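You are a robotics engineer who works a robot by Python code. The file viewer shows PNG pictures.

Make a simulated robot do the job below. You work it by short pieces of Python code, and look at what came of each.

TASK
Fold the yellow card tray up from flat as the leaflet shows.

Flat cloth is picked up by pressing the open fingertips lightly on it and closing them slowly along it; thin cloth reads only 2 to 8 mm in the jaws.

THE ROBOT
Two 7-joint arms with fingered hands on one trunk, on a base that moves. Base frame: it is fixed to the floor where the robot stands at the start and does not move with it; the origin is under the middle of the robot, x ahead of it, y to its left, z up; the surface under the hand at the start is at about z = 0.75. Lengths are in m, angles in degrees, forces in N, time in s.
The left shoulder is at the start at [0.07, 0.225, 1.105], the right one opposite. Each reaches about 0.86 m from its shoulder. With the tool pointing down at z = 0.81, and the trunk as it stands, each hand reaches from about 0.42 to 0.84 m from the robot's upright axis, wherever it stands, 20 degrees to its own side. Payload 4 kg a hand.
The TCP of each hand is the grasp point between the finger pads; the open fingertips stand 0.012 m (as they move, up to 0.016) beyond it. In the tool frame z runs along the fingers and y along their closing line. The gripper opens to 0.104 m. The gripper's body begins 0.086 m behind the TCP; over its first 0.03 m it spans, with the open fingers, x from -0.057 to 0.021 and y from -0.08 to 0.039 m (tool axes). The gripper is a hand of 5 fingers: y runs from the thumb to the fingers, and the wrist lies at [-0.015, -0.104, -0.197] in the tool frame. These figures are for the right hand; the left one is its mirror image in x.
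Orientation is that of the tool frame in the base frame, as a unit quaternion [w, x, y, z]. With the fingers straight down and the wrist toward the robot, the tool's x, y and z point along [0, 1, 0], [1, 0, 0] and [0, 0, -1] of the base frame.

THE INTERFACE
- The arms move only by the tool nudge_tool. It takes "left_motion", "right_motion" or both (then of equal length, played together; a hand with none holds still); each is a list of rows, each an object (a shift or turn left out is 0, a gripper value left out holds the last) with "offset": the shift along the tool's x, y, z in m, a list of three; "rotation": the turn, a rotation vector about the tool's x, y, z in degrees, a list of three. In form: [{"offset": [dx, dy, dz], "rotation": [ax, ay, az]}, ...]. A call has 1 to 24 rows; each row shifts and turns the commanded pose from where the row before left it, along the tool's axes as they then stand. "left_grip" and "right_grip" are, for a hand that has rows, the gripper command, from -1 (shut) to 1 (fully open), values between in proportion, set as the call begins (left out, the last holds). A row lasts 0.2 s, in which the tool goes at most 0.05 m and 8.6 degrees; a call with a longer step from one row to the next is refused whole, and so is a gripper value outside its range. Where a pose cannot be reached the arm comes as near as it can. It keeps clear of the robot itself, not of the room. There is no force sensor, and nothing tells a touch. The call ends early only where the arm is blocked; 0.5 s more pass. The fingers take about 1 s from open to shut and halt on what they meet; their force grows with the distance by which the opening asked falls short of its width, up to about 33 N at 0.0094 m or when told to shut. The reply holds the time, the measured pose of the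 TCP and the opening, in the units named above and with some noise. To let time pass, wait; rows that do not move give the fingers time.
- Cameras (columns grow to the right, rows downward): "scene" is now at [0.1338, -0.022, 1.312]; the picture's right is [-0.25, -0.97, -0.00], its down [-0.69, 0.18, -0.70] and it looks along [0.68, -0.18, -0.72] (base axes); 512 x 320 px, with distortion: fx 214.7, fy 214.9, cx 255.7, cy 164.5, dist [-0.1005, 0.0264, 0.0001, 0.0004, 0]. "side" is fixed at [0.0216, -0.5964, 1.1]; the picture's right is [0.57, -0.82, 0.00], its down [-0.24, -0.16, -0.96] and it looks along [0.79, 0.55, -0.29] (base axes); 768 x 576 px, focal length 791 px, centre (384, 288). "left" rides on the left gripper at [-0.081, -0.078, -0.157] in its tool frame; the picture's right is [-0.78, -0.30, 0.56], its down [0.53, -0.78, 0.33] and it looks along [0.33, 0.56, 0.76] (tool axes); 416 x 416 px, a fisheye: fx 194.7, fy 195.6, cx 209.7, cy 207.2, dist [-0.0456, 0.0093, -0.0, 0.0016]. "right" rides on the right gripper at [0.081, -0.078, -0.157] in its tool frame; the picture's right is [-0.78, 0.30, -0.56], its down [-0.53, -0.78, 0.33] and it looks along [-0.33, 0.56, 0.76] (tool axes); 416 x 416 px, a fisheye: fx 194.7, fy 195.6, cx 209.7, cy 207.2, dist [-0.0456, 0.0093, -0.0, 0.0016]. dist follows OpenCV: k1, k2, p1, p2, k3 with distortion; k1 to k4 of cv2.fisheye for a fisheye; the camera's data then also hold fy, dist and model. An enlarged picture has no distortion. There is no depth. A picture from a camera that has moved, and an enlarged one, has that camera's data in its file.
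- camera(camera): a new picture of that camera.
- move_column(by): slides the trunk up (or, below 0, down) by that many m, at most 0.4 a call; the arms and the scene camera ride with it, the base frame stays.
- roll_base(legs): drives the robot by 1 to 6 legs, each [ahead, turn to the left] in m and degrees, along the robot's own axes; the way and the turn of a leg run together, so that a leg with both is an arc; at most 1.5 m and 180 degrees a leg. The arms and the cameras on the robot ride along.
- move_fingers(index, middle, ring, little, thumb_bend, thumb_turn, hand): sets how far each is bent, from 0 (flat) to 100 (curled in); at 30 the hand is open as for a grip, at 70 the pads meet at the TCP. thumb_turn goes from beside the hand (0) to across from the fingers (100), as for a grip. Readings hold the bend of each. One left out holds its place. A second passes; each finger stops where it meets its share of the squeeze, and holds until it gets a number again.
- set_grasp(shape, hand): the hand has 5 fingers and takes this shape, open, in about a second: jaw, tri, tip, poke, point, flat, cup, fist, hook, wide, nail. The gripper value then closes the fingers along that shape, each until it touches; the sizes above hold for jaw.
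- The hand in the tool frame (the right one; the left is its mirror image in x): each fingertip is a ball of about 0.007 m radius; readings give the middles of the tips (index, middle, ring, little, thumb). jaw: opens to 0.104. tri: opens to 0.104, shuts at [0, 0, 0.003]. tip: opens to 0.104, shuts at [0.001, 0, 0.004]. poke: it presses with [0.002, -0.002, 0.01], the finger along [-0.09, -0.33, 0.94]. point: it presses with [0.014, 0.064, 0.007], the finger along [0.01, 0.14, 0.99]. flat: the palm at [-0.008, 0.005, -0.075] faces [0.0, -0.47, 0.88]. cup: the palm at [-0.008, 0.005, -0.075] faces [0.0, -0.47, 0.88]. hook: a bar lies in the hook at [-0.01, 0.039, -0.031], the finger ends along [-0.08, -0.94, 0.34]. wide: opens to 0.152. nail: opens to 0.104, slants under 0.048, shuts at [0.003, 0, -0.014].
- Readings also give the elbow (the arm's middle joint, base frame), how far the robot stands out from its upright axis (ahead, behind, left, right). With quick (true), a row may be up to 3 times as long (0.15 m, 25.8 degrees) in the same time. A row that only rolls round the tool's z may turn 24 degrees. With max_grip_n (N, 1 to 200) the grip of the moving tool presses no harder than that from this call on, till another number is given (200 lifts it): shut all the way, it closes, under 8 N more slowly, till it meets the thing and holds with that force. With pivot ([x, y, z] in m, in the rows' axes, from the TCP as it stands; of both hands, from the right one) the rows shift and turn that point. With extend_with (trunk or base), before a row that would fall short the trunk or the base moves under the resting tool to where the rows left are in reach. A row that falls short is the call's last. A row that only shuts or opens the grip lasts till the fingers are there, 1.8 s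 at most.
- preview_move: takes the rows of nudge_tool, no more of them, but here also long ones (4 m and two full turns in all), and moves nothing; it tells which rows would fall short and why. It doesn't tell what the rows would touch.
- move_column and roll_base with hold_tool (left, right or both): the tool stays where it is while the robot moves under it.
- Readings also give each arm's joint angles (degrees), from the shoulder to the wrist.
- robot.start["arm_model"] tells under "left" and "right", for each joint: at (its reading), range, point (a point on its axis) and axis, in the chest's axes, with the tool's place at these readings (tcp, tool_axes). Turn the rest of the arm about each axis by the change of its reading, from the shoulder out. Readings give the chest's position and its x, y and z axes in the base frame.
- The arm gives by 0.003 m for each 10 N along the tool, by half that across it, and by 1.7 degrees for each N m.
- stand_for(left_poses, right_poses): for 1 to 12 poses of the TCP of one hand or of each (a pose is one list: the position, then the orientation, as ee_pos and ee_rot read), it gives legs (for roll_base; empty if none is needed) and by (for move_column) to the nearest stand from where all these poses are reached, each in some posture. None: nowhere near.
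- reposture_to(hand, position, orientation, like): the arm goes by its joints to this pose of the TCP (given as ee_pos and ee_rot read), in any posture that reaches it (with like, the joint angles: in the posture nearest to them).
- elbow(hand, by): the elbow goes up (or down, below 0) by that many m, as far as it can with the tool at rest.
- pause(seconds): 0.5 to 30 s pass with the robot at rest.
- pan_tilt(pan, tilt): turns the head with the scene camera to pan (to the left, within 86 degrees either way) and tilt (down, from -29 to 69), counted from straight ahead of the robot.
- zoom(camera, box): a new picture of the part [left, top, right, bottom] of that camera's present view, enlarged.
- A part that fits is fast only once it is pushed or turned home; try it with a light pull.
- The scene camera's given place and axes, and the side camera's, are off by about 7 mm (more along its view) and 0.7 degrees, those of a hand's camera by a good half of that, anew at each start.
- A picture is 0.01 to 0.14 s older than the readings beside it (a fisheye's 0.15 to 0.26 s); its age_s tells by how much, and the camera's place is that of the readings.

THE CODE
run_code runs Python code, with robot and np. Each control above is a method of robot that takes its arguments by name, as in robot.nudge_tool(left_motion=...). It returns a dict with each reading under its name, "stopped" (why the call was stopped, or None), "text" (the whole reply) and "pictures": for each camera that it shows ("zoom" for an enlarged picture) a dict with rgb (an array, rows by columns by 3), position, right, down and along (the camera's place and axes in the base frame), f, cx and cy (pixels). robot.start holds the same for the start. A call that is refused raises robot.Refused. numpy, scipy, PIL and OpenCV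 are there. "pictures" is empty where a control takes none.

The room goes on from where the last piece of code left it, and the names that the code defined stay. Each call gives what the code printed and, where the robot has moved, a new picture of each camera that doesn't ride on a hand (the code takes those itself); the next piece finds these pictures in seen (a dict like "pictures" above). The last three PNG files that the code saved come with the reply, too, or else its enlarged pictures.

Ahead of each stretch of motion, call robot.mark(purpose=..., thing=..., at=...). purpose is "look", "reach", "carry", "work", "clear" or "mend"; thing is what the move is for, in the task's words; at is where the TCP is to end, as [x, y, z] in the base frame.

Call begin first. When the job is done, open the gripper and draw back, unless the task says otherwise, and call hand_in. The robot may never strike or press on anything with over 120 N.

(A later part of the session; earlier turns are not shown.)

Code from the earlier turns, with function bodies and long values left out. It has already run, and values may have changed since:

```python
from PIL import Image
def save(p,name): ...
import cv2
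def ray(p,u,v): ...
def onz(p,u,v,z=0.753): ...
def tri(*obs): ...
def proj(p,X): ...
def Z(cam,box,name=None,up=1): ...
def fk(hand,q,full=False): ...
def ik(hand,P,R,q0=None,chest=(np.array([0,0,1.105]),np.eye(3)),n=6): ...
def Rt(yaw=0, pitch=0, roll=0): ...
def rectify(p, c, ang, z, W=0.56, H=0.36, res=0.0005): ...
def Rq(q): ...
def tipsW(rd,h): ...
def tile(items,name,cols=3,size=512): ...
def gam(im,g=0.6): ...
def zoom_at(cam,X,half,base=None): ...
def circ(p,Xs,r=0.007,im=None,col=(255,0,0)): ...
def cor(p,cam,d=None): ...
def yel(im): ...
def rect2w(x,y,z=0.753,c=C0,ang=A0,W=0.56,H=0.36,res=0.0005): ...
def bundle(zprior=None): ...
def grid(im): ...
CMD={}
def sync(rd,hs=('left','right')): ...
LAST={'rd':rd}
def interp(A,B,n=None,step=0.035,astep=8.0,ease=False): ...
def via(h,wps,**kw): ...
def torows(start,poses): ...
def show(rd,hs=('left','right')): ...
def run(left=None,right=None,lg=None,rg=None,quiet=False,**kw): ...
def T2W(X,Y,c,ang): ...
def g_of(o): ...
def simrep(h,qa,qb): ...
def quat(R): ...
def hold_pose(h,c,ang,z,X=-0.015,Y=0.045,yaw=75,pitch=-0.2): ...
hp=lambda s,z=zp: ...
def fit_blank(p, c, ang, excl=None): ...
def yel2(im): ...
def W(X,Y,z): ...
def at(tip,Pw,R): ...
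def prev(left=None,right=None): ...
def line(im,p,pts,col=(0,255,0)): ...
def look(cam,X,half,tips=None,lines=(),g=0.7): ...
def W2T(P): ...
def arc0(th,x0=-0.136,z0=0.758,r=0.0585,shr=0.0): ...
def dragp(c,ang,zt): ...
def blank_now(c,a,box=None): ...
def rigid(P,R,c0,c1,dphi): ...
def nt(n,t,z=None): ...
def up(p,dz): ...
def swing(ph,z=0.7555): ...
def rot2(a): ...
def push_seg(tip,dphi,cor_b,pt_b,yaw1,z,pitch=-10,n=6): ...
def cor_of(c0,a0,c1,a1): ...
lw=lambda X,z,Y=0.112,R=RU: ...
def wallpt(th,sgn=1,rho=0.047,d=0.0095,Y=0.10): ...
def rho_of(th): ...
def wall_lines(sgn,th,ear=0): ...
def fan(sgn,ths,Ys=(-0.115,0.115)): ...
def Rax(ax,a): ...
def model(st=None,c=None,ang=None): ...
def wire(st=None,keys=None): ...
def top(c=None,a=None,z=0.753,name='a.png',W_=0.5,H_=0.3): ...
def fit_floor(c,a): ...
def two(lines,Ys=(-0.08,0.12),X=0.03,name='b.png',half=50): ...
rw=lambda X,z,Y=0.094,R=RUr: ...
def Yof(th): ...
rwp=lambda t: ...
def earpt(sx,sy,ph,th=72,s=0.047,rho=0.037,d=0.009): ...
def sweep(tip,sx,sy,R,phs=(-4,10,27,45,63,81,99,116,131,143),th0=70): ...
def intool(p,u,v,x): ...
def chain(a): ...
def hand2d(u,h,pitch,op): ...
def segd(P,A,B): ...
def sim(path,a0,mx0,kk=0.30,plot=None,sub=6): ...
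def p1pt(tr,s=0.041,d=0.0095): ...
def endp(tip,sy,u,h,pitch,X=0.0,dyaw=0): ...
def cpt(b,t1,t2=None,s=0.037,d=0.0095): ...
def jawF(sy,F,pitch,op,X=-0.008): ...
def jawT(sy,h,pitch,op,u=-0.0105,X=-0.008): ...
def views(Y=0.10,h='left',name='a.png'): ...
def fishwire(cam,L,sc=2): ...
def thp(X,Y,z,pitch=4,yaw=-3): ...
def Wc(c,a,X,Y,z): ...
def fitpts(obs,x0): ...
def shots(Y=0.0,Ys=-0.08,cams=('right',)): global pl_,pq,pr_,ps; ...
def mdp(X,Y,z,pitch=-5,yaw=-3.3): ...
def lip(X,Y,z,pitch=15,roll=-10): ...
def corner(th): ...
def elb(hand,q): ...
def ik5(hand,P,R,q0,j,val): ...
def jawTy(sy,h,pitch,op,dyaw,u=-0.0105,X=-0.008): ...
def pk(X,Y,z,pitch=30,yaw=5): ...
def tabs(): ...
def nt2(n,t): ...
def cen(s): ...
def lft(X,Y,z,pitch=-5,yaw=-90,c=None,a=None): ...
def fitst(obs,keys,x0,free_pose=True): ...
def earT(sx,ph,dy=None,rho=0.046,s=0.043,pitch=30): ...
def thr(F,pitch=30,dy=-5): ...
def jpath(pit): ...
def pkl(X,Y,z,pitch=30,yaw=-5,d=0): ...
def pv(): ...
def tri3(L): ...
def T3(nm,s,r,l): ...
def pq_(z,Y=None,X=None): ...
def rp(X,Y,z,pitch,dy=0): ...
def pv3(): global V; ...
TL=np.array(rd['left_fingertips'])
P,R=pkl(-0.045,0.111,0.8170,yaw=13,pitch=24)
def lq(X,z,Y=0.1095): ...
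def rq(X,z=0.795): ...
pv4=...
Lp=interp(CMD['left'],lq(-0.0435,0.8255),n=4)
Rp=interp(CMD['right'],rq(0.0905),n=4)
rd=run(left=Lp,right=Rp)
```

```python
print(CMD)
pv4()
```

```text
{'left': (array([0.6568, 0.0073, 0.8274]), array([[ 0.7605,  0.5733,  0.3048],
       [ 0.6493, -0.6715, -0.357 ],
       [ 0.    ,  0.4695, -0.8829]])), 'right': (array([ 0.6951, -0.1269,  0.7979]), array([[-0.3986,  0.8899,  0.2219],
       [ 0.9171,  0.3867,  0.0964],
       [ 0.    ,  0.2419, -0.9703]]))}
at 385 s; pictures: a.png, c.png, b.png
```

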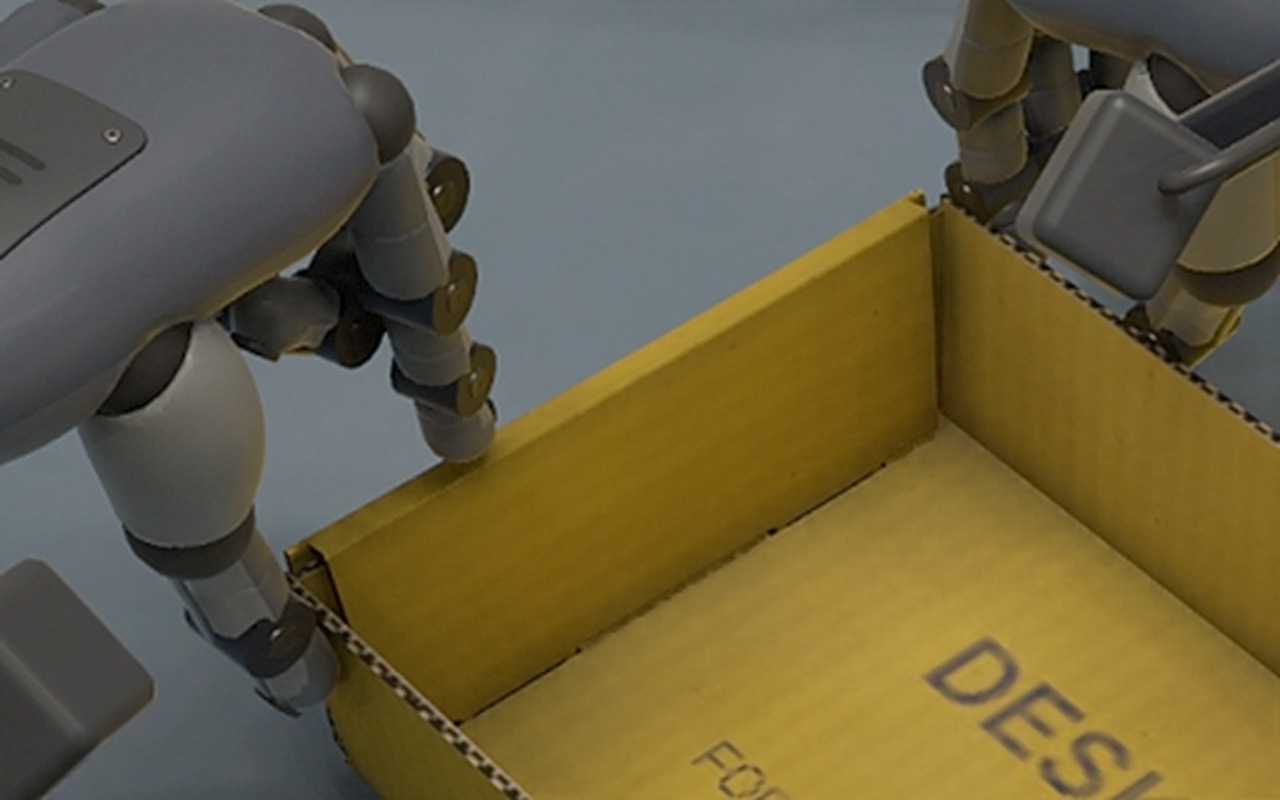

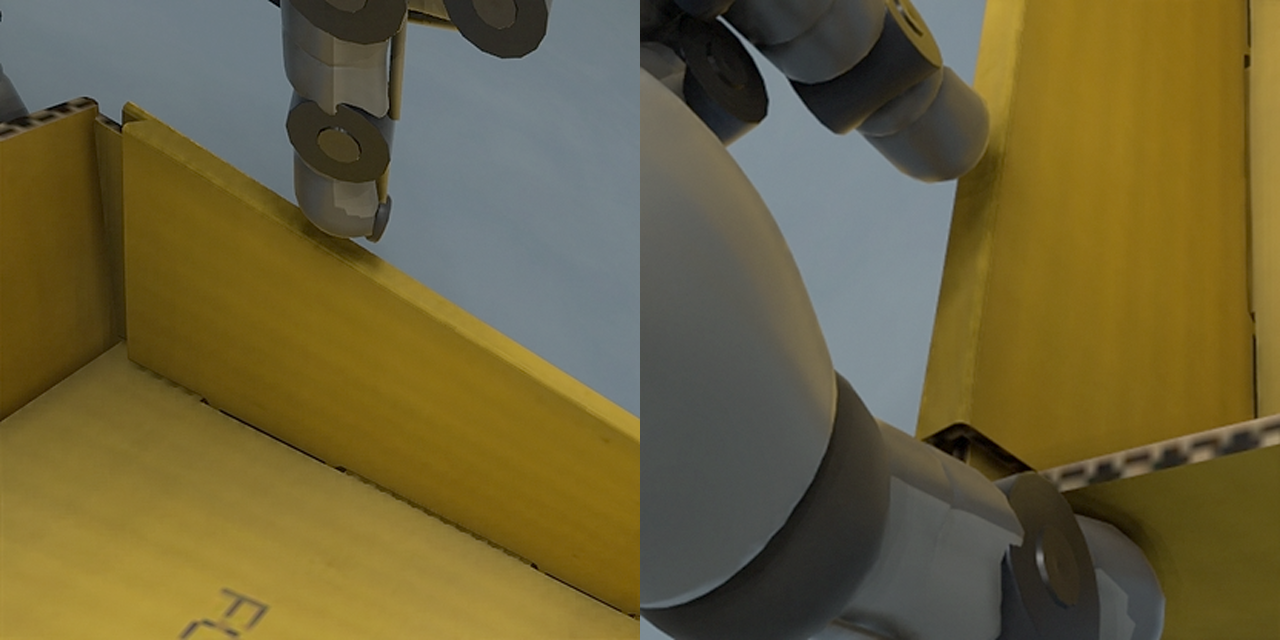

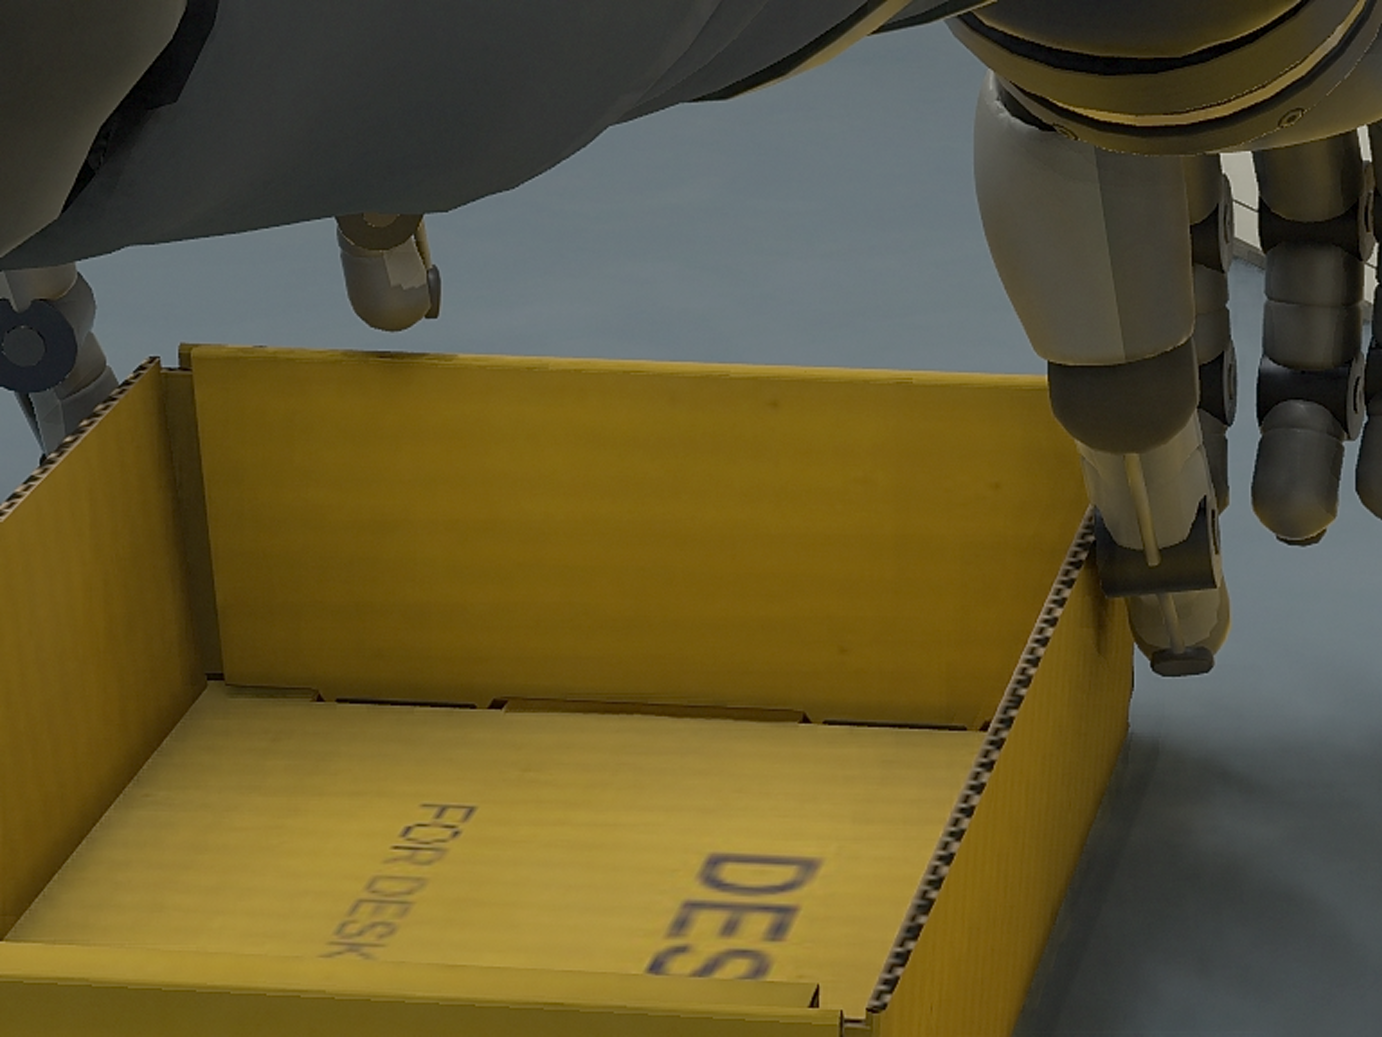

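```python
Vold=dict(V)
robot.mark(purpose='work',thing='long walls of the yellow card tray',at=[float(x) for x in lq(-0.0385,0.8255)[0]])
rd=run(left=interp(CMD['left'],lq(-0.0385,0.8255),n=3),right=interp(CMD['right'],rq(0.0855),n=3))
print(np.round([W2T(p) for p in tipsW(rd,'left')],4)); print(np.round([W2T(p) for p in tipsW(rd,'right')],4))
pv4()
```

```text
left pos [0.6592 0.0034 0.8262] err mm [ 0.1  0.5 -1.2] rot err [0.3 0.5 0.2] open 0.0402 bend [71.0, 93.0, 95.0, 96.0, 36.0, 98.0]
   q [49.8, 53.2, -61.3, 95.7, 47.8, -24.1, 21.4] tips [[-0.0014, 0.0014, 0.0029], [0.0085, -0.0034, -0.0469], [0.0252, -0.0069, -0.0547], [0.0378, -0.0077, -0.062], [0.0003, -0.0542, 0.0025]]
right pos [ 0.6927 -0.1243  0.7979] err mm [-0.1 -1.8 -0. ] rot err [-0.1 -0.  -0.4] open 0.0205 bend [63.0, 62.0, 62.0, 62.0, 63.0, 100.0]
   q [74.5, 0.0, -86.1, 41.2, 80.4, -30.0, -4.6] tips [[0.006, 0.0169, 0.0027], [-0.0108, 0.0169, 0.0033], [-0.0274, 0.0177, 0.0], [-0.0429, 0.0198, -0.0108], [-0.0002, -0.0179, 0.0033]]
t 385.9 stopped None
[[[-0.0389  0.1098  0.8243]]

 [[-0.0677  0.1134  0.8662]]

 [[-0.078   0.1281  0.8715]]

 [[-0.0849  0.1395  0.8776]]

 [[-0.0875  0.1001  0.799 ]]]
[[[0.0823 0.0988 0.7994]]

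 [[0.0991 0.0977 0.7988]]

 [[0.1156 0.0964 0.8022]]

 [[0.131  0.0946 0.8133]]

 [[0.0859 0.0648 0.7904]]]
at 386 s; pictures: scene, side, a.png, c.png, b.png
```

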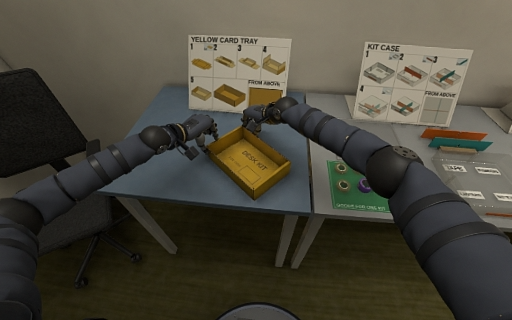

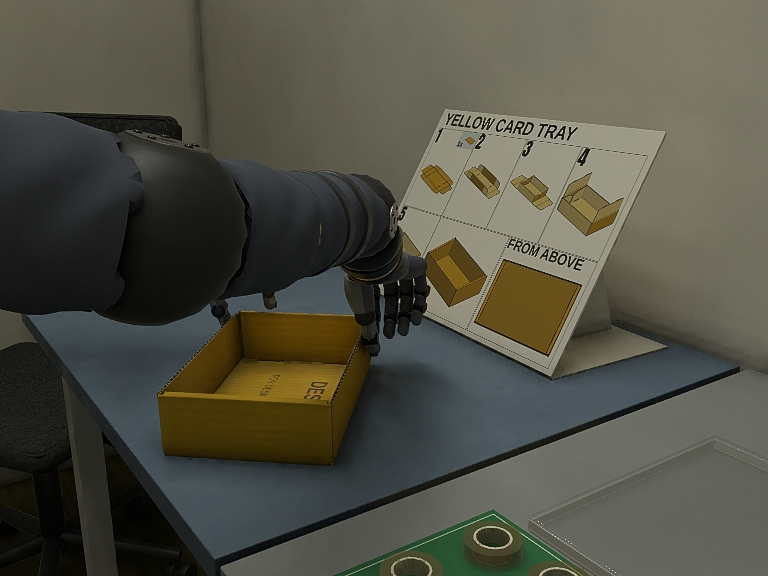

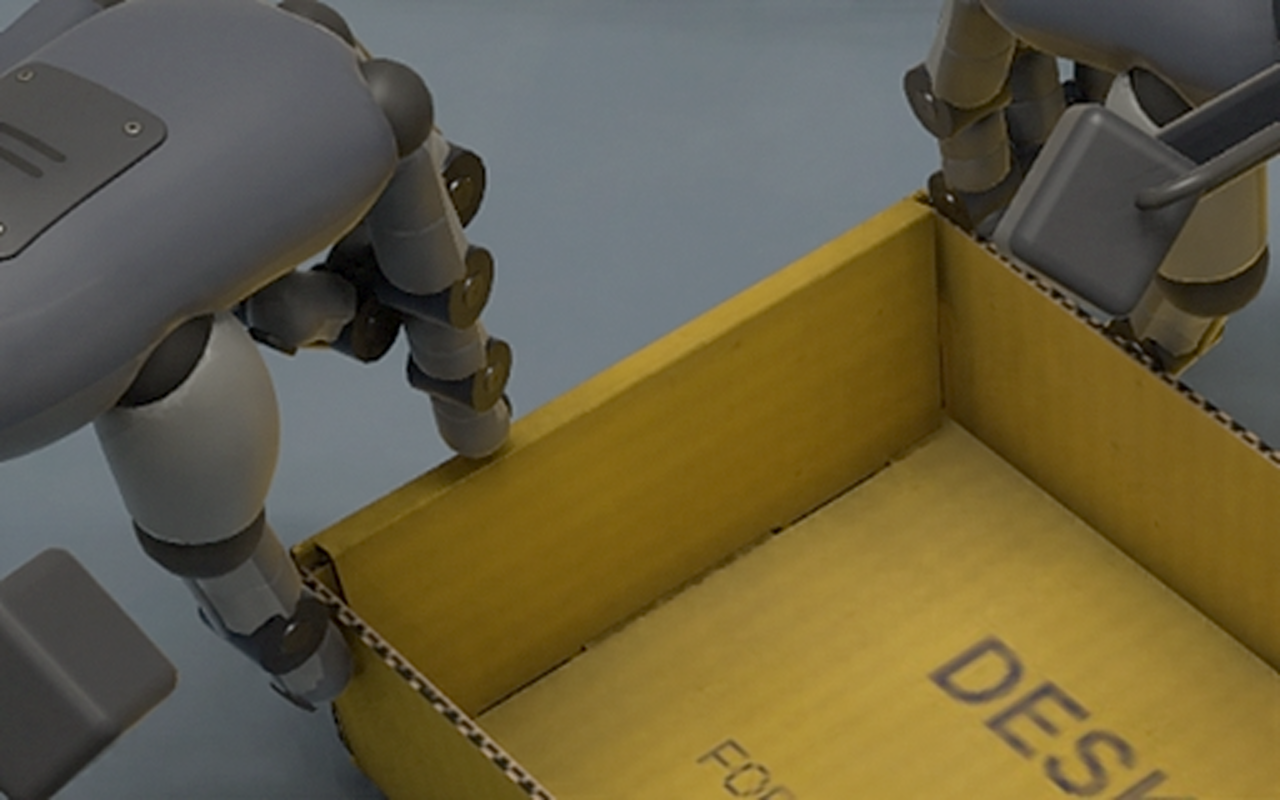

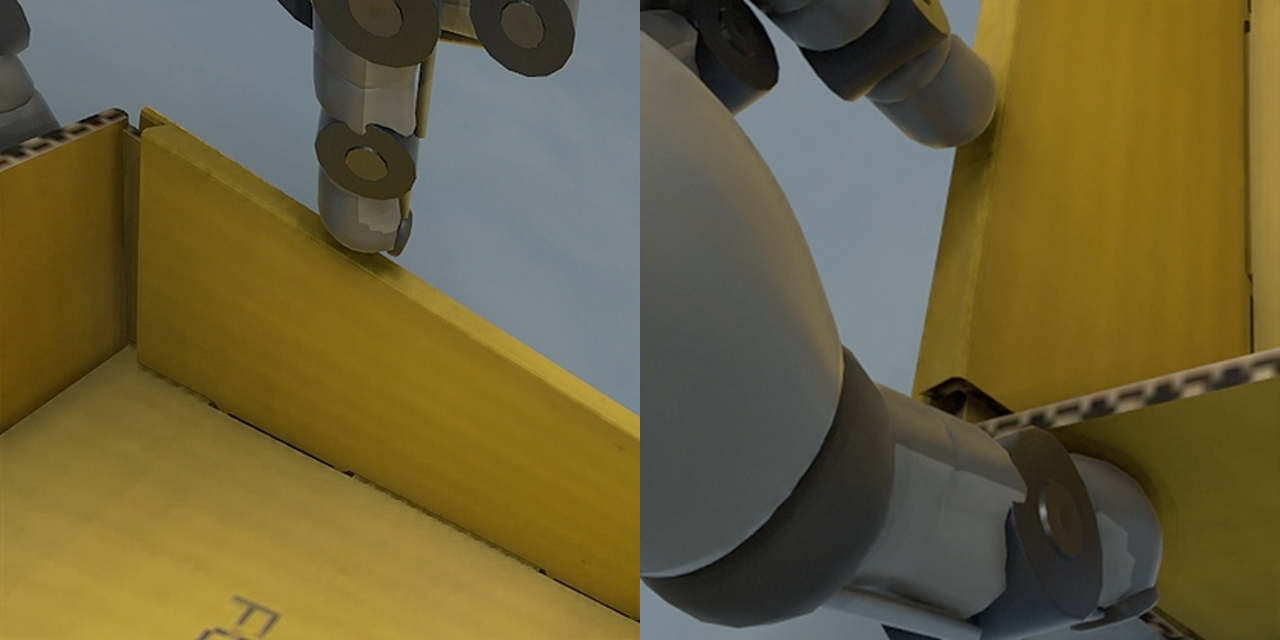

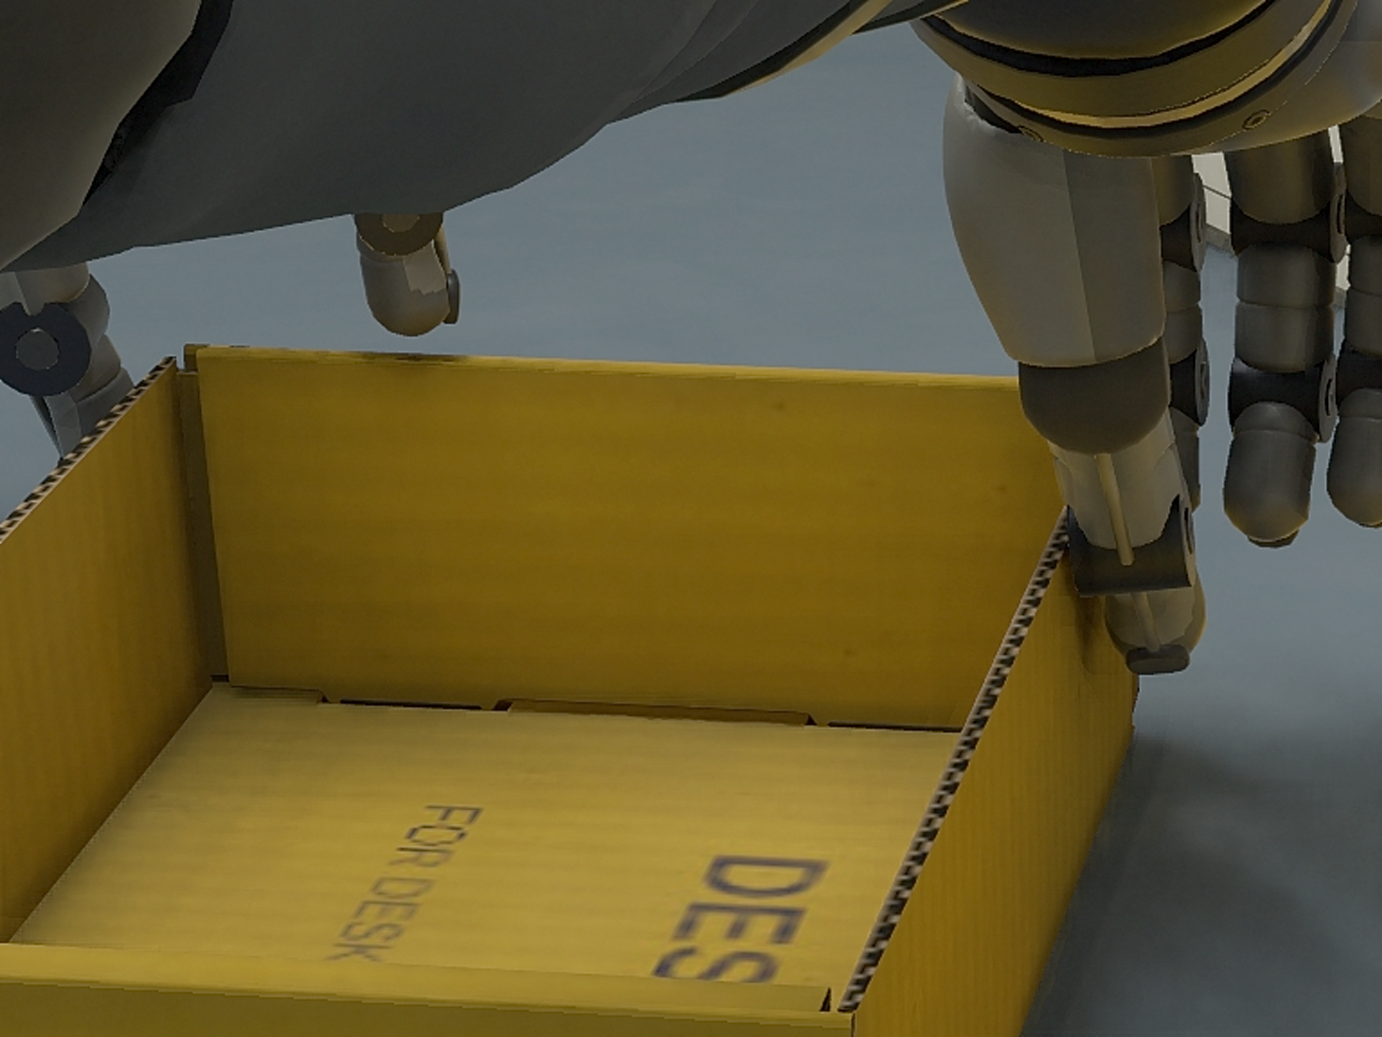

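```python
robot.mark(purpose='work',thing='top of the first end wall of the yellow card tray',at=[float(x) for x in lq(-0.0355,0.809)[0]])
p1=interp(CMD['left'],lq(-0.0355,0.8245),n=2); p2=interp(p1[-1],lq(-0.0355,0.809),n=5)
rd=run(left=p1+p2)
print(np.round([W2T(p) for p in tipsW(rd,'left')],4)[[0,4]])
pv4()
```

```text
left pos [0.6595 0.0033 0.8192] err mm [-1.   3.1  8.3] rot err [0.1 0.2 0.2] open 0.0336 bend [70.0, 93.0, 95.0, 96.0, 35.0, 98.0]
   q [49.3, 52.6, -61.5, 94.5, 47.5, -23.1, 20.8] tips [[-0.0018, 0.0033, 0.0034], [0.0085, -0.0034, -0.0469], [0.0252, -0.0069, -0.0547], [0.0378, -0.0077, -0.062], [-0.0014, -0.0455, 0.0037]]
t 387.7 stopped None
[[[-0.0367  0.1101  0.8177]]

 [[-0.0787  0.1006  0.7947]]]
at 388 s; pictures: scene, side, a.png, c.png, b.png
```

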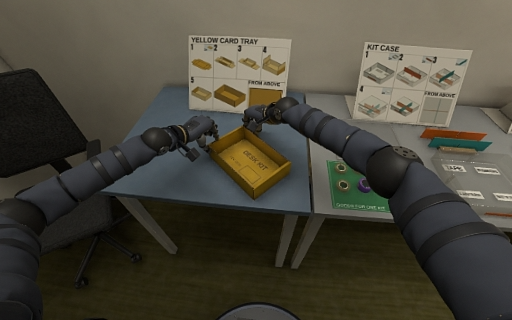

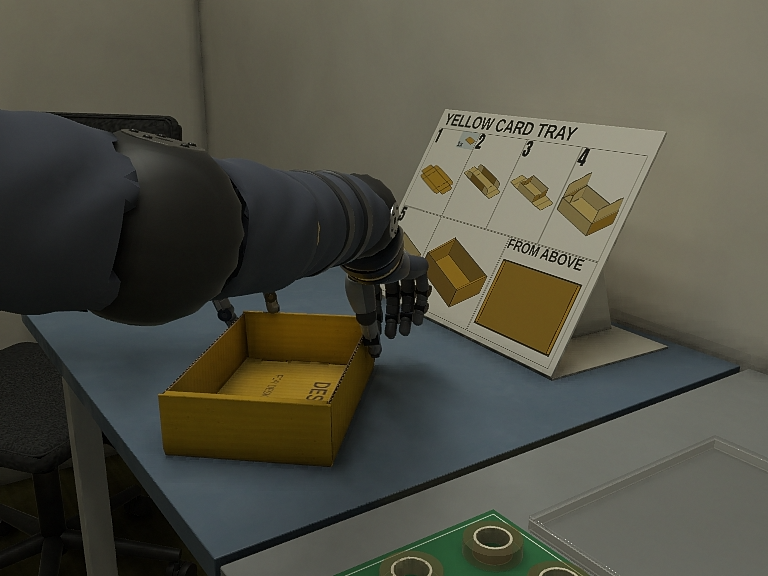

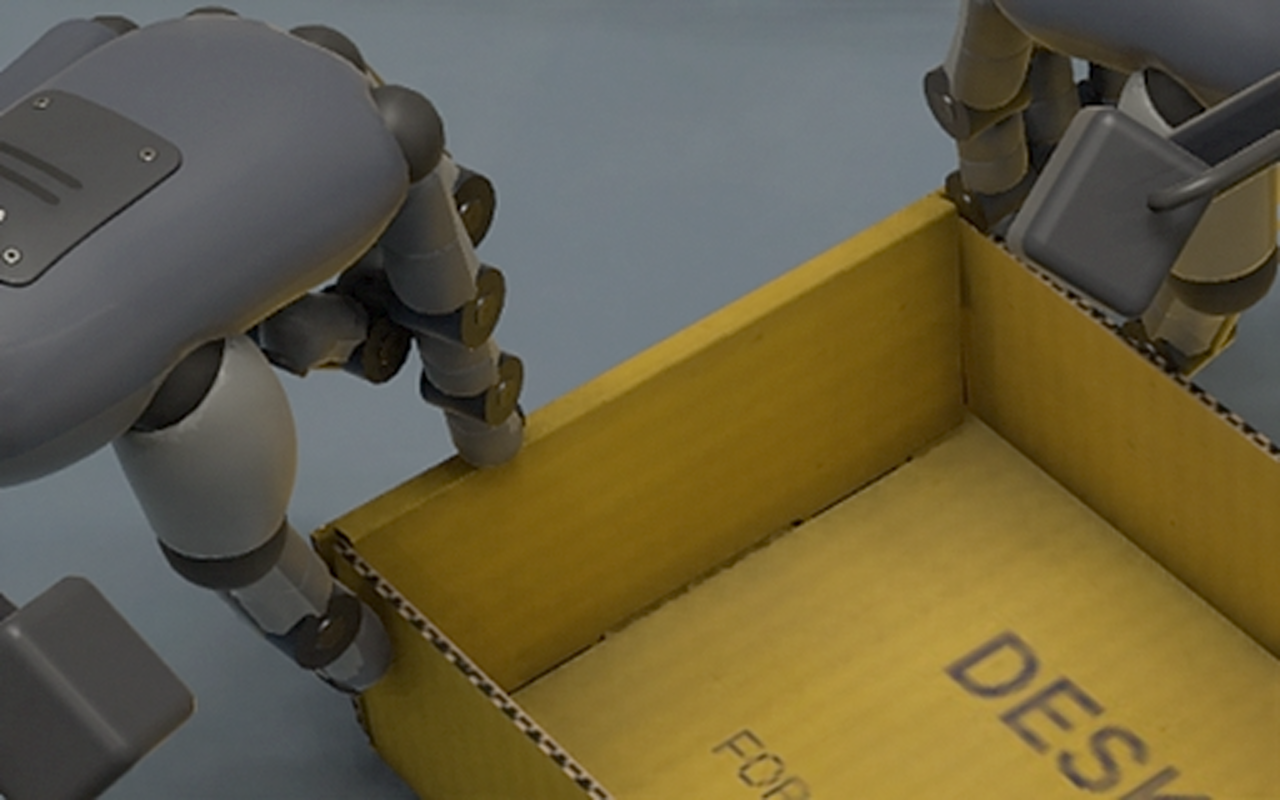

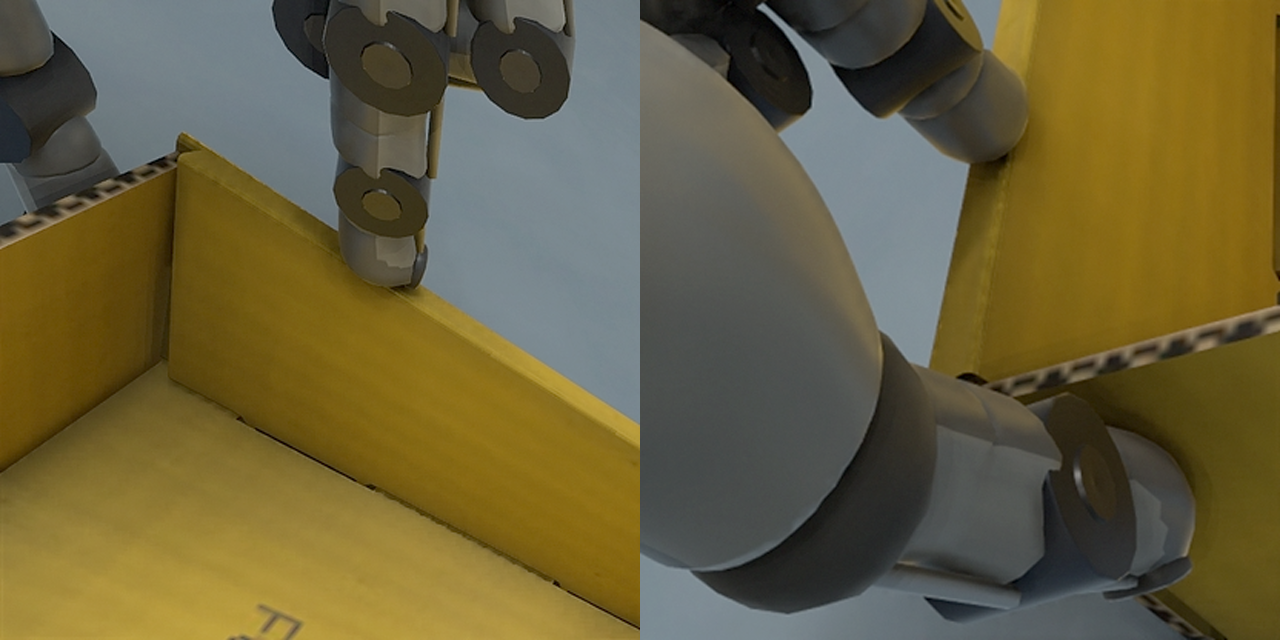

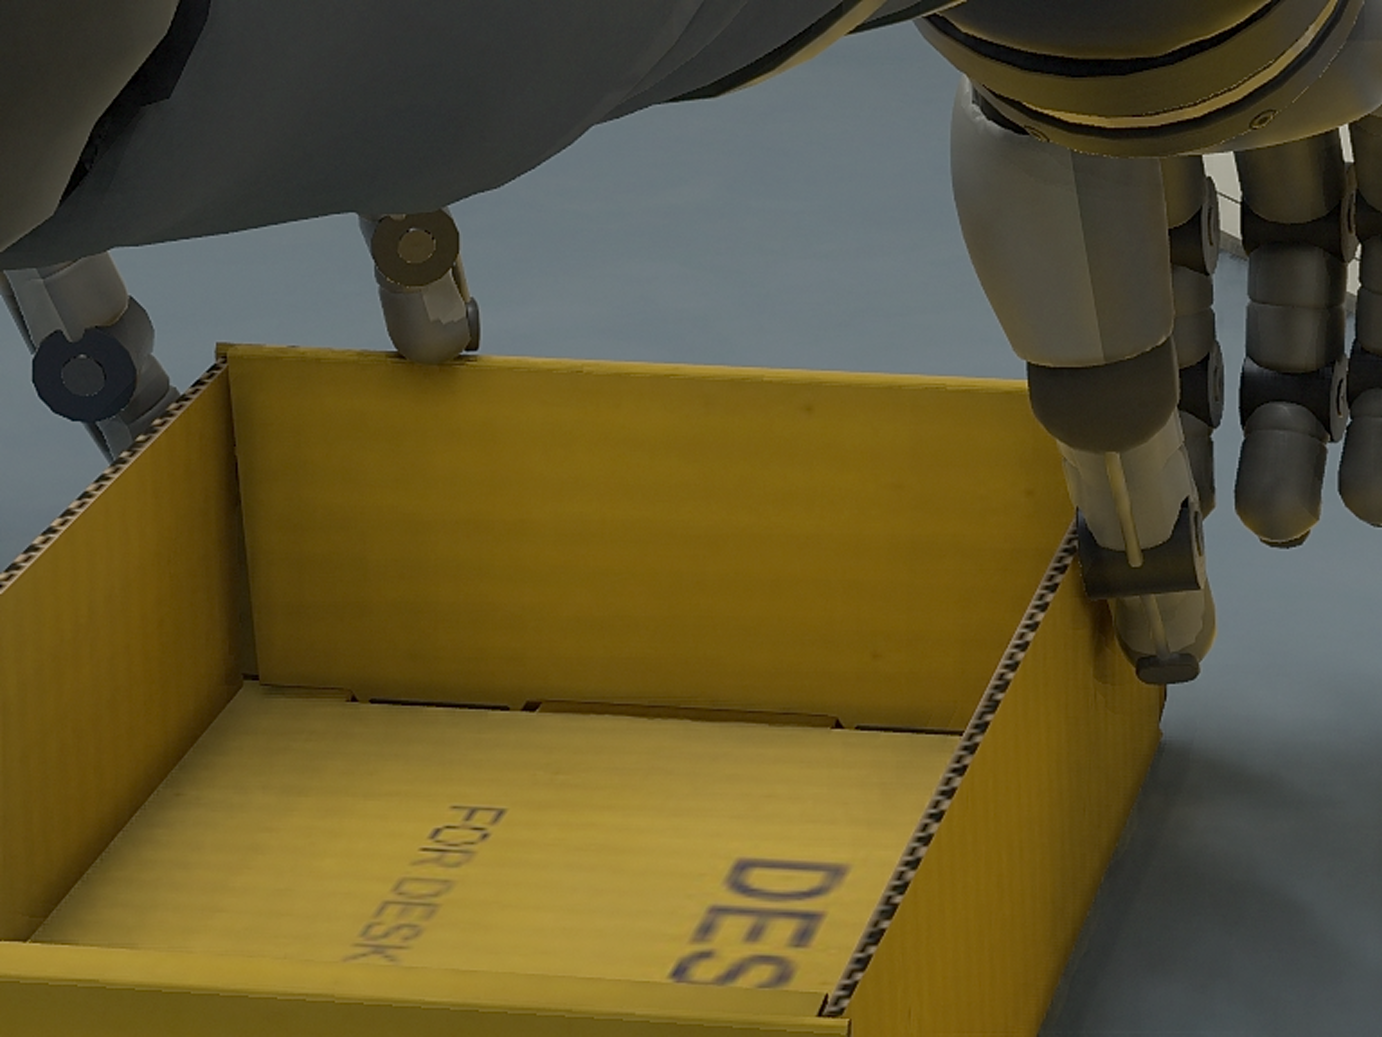

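```python
a=look('side',W(-0.035,0.110,0.753),22); b=look('right',W(-0.04,0.110,0.753),16); c=look('right',W(0.04,0.110,0.753),18); d=look('scene',W(-0.04,0.110,0.753),12); e=look('left',W(-0.035,0.11,0.753),20); f=look('side',W(0.04,0.110,0.753),22)
print(a.shape,b.shape,d.shape)
def R_(x,w=900): return cv2.resize(x,(w,int(w*x.shape[0]/x.shape[1])),interpolation=cv2.INTER_CUBIC)
def en(x): return np.clip(255*(x/255.)**0.7*1.15,0,255).astype(np.uint8)
tile([en(R_(a,800)),en(R_(f,800))],'a.png',2)
tile([en(R_(b,750)),en(R_(c,750))],'b.png',2)
tile([en(cv2.resize(d,(800,500),interpolation=cv2.INTER_CUBIC)),en(cv2.resize(e,(800,500),interpolation=cv2.INTER_CUBIC))],'c.png',2)
```

```text
(576, 768, 3) (416, 416, 3) (320, 512, 3)
at 388 s; pictures: a.png, b.png, c.png
```

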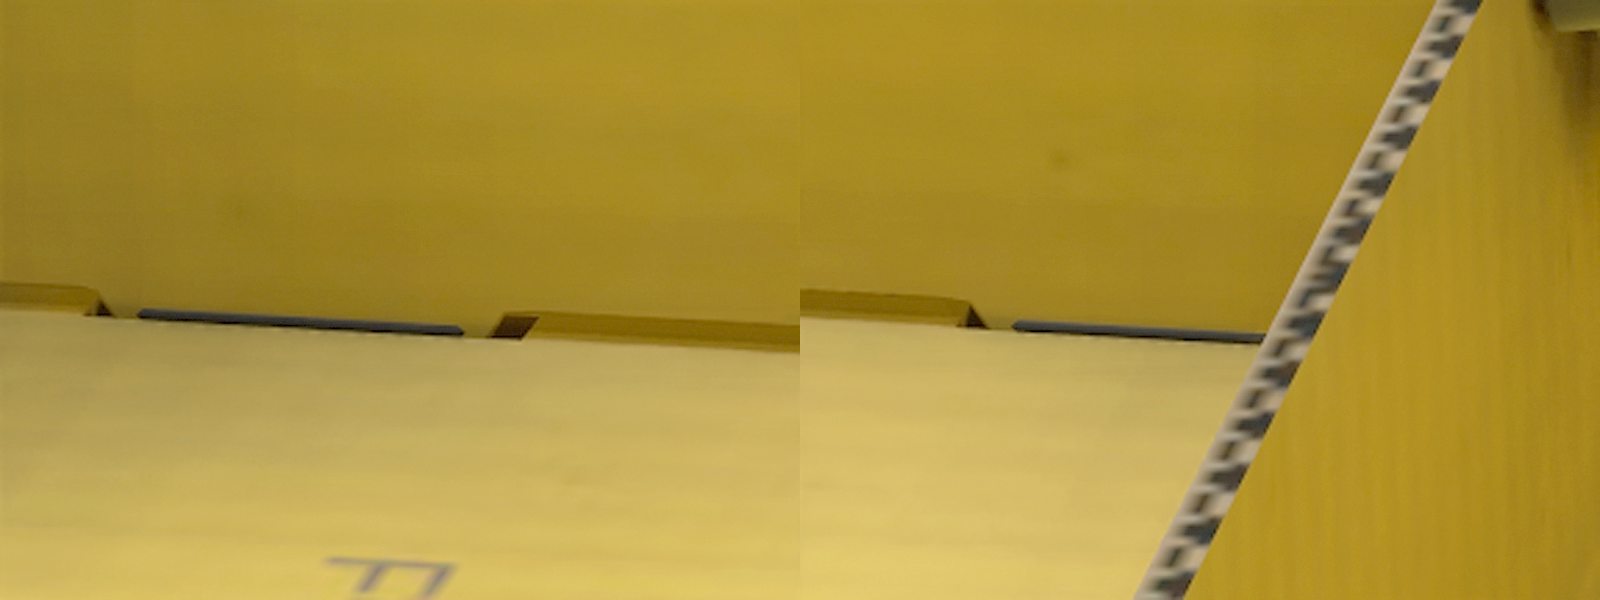

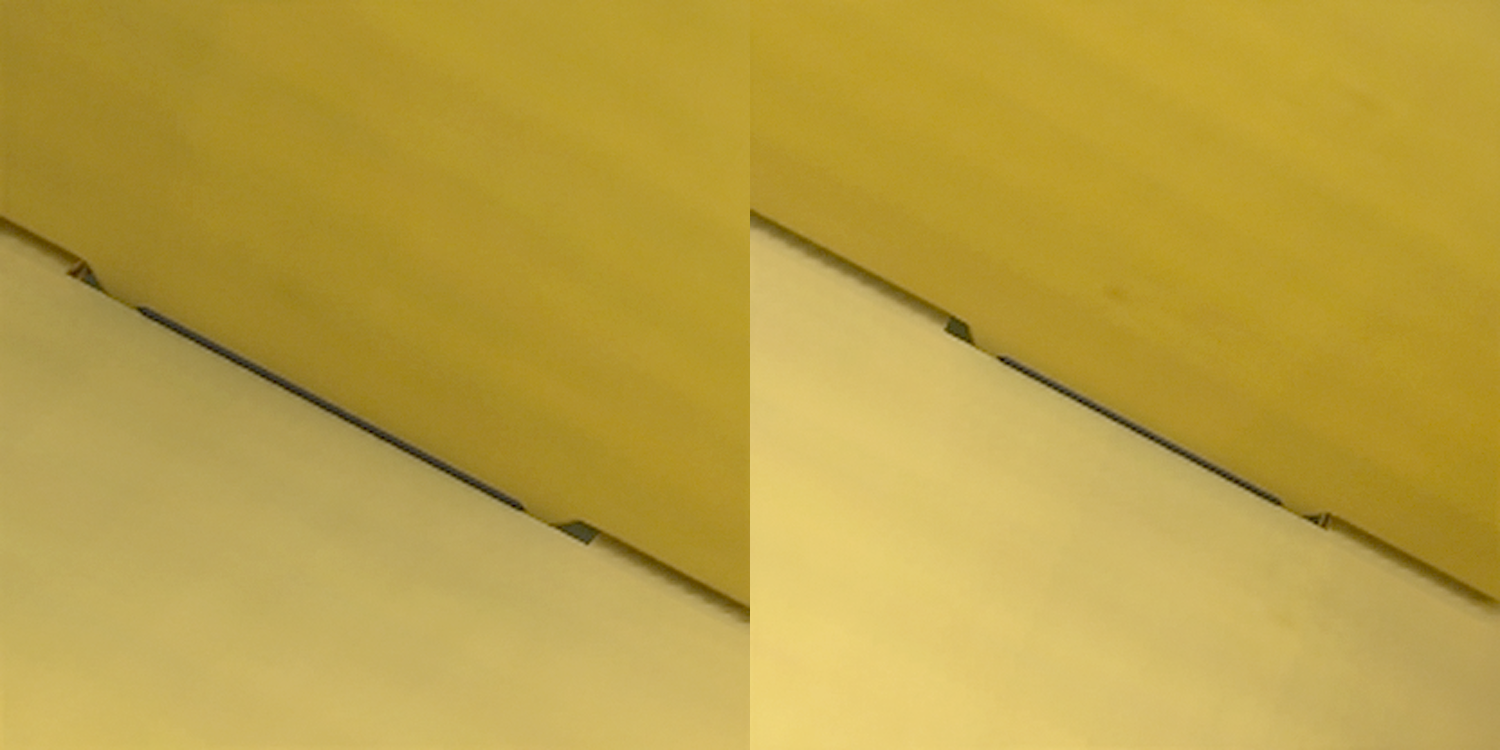

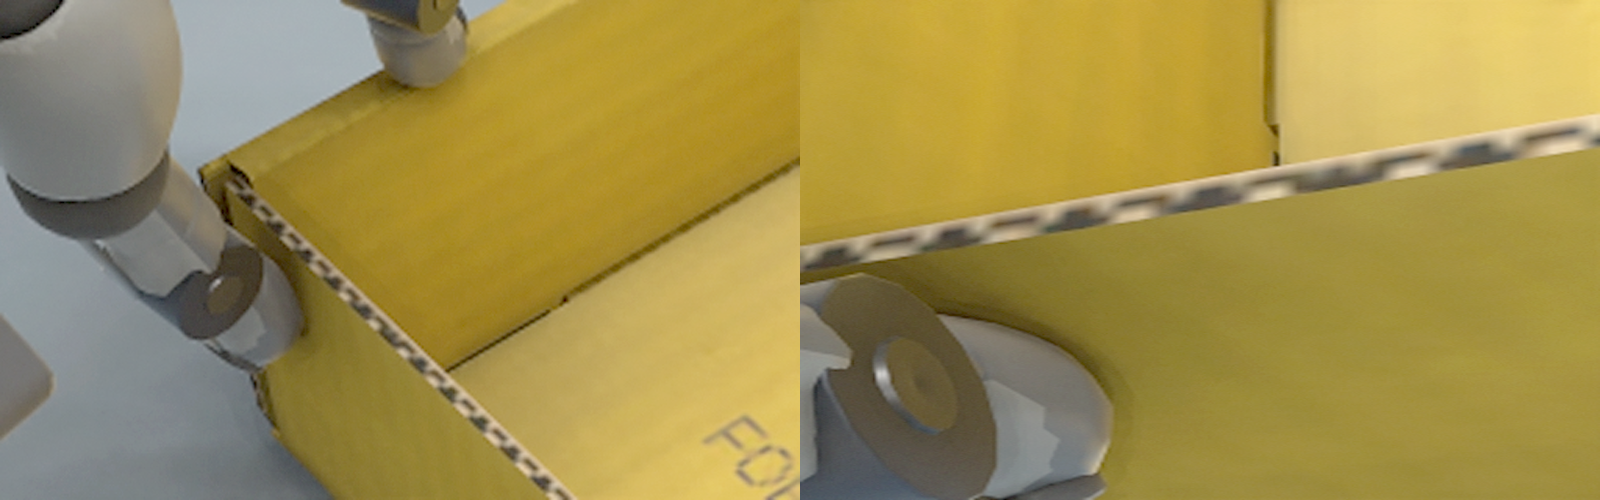

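```python
import linecache,re
fn=lq.__code__.co_filename; print(fn, pv4.__code__.co_filename, run.__code__.co_filename)
pat=re.sub(r'\d+',r'(\\d+)',re.escape(fn))
mine=sorted([(int(re.fullmatch(pat,k).group(1)),k) for k in linecache.cache if re.fullmatch(pat,k)])
print(len(mine),mine[:2],mine[-2:])
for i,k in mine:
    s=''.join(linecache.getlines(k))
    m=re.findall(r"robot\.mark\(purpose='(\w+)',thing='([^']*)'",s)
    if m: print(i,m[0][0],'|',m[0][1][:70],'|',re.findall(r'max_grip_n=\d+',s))
```

```text
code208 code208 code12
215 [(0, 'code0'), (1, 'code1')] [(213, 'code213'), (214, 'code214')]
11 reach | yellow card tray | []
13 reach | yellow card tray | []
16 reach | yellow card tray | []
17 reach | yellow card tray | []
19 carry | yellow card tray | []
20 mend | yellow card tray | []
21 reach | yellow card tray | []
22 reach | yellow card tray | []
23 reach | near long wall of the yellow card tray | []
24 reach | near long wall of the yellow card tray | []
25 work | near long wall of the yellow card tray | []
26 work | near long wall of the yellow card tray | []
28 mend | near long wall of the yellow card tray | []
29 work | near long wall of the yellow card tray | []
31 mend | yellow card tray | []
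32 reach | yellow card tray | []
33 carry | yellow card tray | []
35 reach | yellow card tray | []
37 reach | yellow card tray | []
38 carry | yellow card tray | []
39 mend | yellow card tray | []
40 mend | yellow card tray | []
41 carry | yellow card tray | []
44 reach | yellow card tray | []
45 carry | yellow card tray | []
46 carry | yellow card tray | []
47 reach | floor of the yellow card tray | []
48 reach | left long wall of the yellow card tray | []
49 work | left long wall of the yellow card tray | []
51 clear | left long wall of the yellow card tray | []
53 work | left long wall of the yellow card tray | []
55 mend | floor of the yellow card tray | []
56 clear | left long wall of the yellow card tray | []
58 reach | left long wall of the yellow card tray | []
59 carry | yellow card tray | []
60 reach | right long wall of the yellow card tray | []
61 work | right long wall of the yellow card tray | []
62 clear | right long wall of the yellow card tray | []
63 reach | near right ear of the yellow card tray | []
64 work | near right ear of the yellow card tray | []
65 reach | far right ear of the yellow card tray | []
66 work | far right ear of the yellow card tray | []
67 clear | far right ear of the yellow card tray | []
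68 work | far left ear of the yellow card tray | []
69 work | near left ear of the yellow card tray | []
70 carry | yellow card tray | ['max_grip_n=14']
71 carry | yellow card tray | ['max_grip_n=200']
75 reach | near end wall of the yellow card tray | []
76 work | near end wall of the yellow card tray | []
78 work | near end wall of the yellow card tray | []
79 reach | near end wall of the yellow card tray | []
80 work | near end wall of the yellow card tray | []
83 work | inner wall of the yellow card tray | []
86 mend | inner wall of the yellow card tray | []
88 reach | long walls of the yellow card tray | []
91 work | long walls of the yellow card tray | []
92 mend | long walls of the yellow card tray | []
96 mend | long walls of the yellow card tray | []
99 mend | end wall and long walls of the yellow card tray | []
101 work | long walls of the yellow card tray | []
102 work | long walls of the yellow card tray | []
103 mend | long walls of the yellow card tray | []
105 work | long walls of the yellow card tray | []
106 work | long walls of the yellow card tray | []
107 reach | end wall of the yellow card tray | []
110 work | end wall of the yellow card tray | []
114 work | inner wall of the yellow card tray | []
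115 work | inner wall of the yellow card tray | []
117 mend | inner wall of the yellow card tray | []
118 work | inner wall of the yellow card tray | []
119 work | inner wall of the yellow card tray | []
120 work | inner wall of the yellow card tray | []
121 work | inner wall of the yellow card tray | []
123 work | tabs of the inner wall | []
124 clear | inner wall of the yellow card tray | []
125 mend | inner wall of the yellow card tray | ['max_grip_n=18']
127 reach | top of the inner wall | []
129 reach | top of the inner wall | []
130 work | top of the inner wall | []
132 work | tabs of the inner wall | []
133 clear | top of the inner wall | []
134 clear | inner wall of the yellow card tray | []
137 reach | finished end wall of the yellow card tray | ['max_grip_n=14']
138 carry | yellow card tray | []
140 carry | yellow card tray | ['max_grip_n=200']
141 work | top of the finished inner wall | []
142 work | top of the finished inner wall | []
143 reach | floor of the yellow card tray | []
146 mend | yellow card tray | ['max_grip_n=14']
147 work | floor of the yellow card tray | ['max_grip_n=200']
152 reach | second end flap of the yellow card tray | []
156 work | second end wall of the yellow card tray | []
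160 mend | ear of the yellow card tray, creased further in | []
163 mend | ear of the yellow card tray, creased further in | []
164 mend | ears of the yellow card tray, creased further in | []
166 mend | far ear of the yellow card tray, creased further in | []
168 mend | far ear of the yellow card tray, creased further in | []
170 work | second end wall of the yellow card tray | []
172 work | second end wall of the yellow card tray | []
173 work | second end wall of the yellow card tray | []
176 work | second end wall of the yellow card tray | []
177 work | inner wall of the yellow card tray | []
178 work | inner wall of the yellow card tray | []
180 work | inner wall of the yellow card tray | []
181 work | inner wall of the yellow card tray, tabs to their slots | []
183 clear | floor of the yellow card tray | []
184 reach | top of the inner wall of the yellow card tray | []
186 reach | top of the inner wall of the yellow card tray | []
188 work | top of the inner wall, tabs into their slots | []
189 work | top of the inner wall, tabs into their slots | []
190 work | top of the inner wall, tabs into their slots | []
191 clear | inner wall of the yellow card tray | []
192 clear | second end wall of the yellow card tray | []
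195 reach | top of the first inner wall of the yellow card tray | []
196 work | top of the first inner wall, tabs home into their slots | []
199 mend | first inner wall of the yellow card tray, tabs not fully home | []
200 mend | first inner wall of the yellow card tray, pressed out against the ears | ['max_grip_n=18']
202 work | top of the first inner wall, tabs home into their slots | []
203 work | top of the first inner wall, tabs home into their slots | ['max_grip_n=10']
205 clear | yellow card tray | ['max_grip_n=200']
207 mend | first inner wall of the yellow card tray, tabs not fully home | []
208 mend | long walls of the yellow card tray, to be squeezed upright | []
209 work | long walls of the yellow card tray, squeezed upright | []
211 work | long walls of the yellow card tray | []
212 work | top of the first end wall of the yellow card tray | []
at 388 s; pictures: none, as the robot has not moved
```

```python
pics={}
for k,v in list(globals().items()):
    if k in('pics','robot'): continue
    if isinstance(v,dict) and 'rgb' in v: pics[k]=v['rgb']
    elif isinstance(v,np.ndarray) and v.ndim==3 and v.shape[2]==3 and v.shape[0]>200: pics[k]=v
print({k:v.shape for k,v in pics.items()})
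ims=[]
for k,v in pics.items():
    t=cv2.resize(np.ascontiguousarray(v.astype(np.uint8)),(300,240)); cv2.putText(t,k,(5,22),cv2.FONT_HERSHEY_SIMPLEX,0.8,(255,0,0),2); ims.append(t)
tile(ims,'a.png',6)
a=look('left',W(0.0,-0.11,0.765),30); b=look('right',W(0.0,-0.11,0.765),60)
tile([en(cv2.resize(a,(750,750),interpolation=cv2.INTER_CUBIC)),en(cv2.resize(b,(750,750),interpolation=cv2.INTER_CUBIC))],'b.png',2)
```

```text
{'a': (576, 768, 3), 'b': (416, 416, 3), 'c': (416, 416, 3), 'zs1': (320, 512, 3), 'zs2': (320, 512, 3), 'zd': (576, 768, 3), 'zr': (576, 768, 3), 'z1': (576, 768, 3), 'z2': (576, 768, 3), 'e': (416, 416, 3), 'zl': (416, 416, 3), 'zr2': (416, 416, 3), 'zsc': (320, 512, 3), 'im': (416, 416, 3), 'p': (416, 416, 3), 'sc': (320, 512, 3), 'd': (320, 512, 3), 'im0': (720, 1120, 3), 'rc': (416, 416, 3), 'lc': (416, 416, 3), 'a0': (576, 768, 3), 'i1': (416, 416, 3), 'i2': (416, 416, 3), 'i3': (320, 512, 3), 'i0': (576, 768, 3), 'pA': (416, 416, 3), 'pB': (416, 416, 3), 'pC': (320, 512, 3), 'pt': (416, 416, 3), 'f': (576, 768, 3), 'pa': (416, 416, 3), 'pb': (320, 512, 3), 'pc': (320, 512, 3), 'pd_': (576, 768, 3), 'pe': (416, 416, 3), 'ps': (320, 512, 3), 'pq': (576, 768, 3), 'pr_': (416, 416, 3), 'd_': (416, 416, 3), 'pl_': (416, 416, 3), 'sd': (576, 768, 3), 'S': (320, 512, 3), 'Rr_': (416, 416, 3)}
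at 388 s; pictures: a.png, b.png
```

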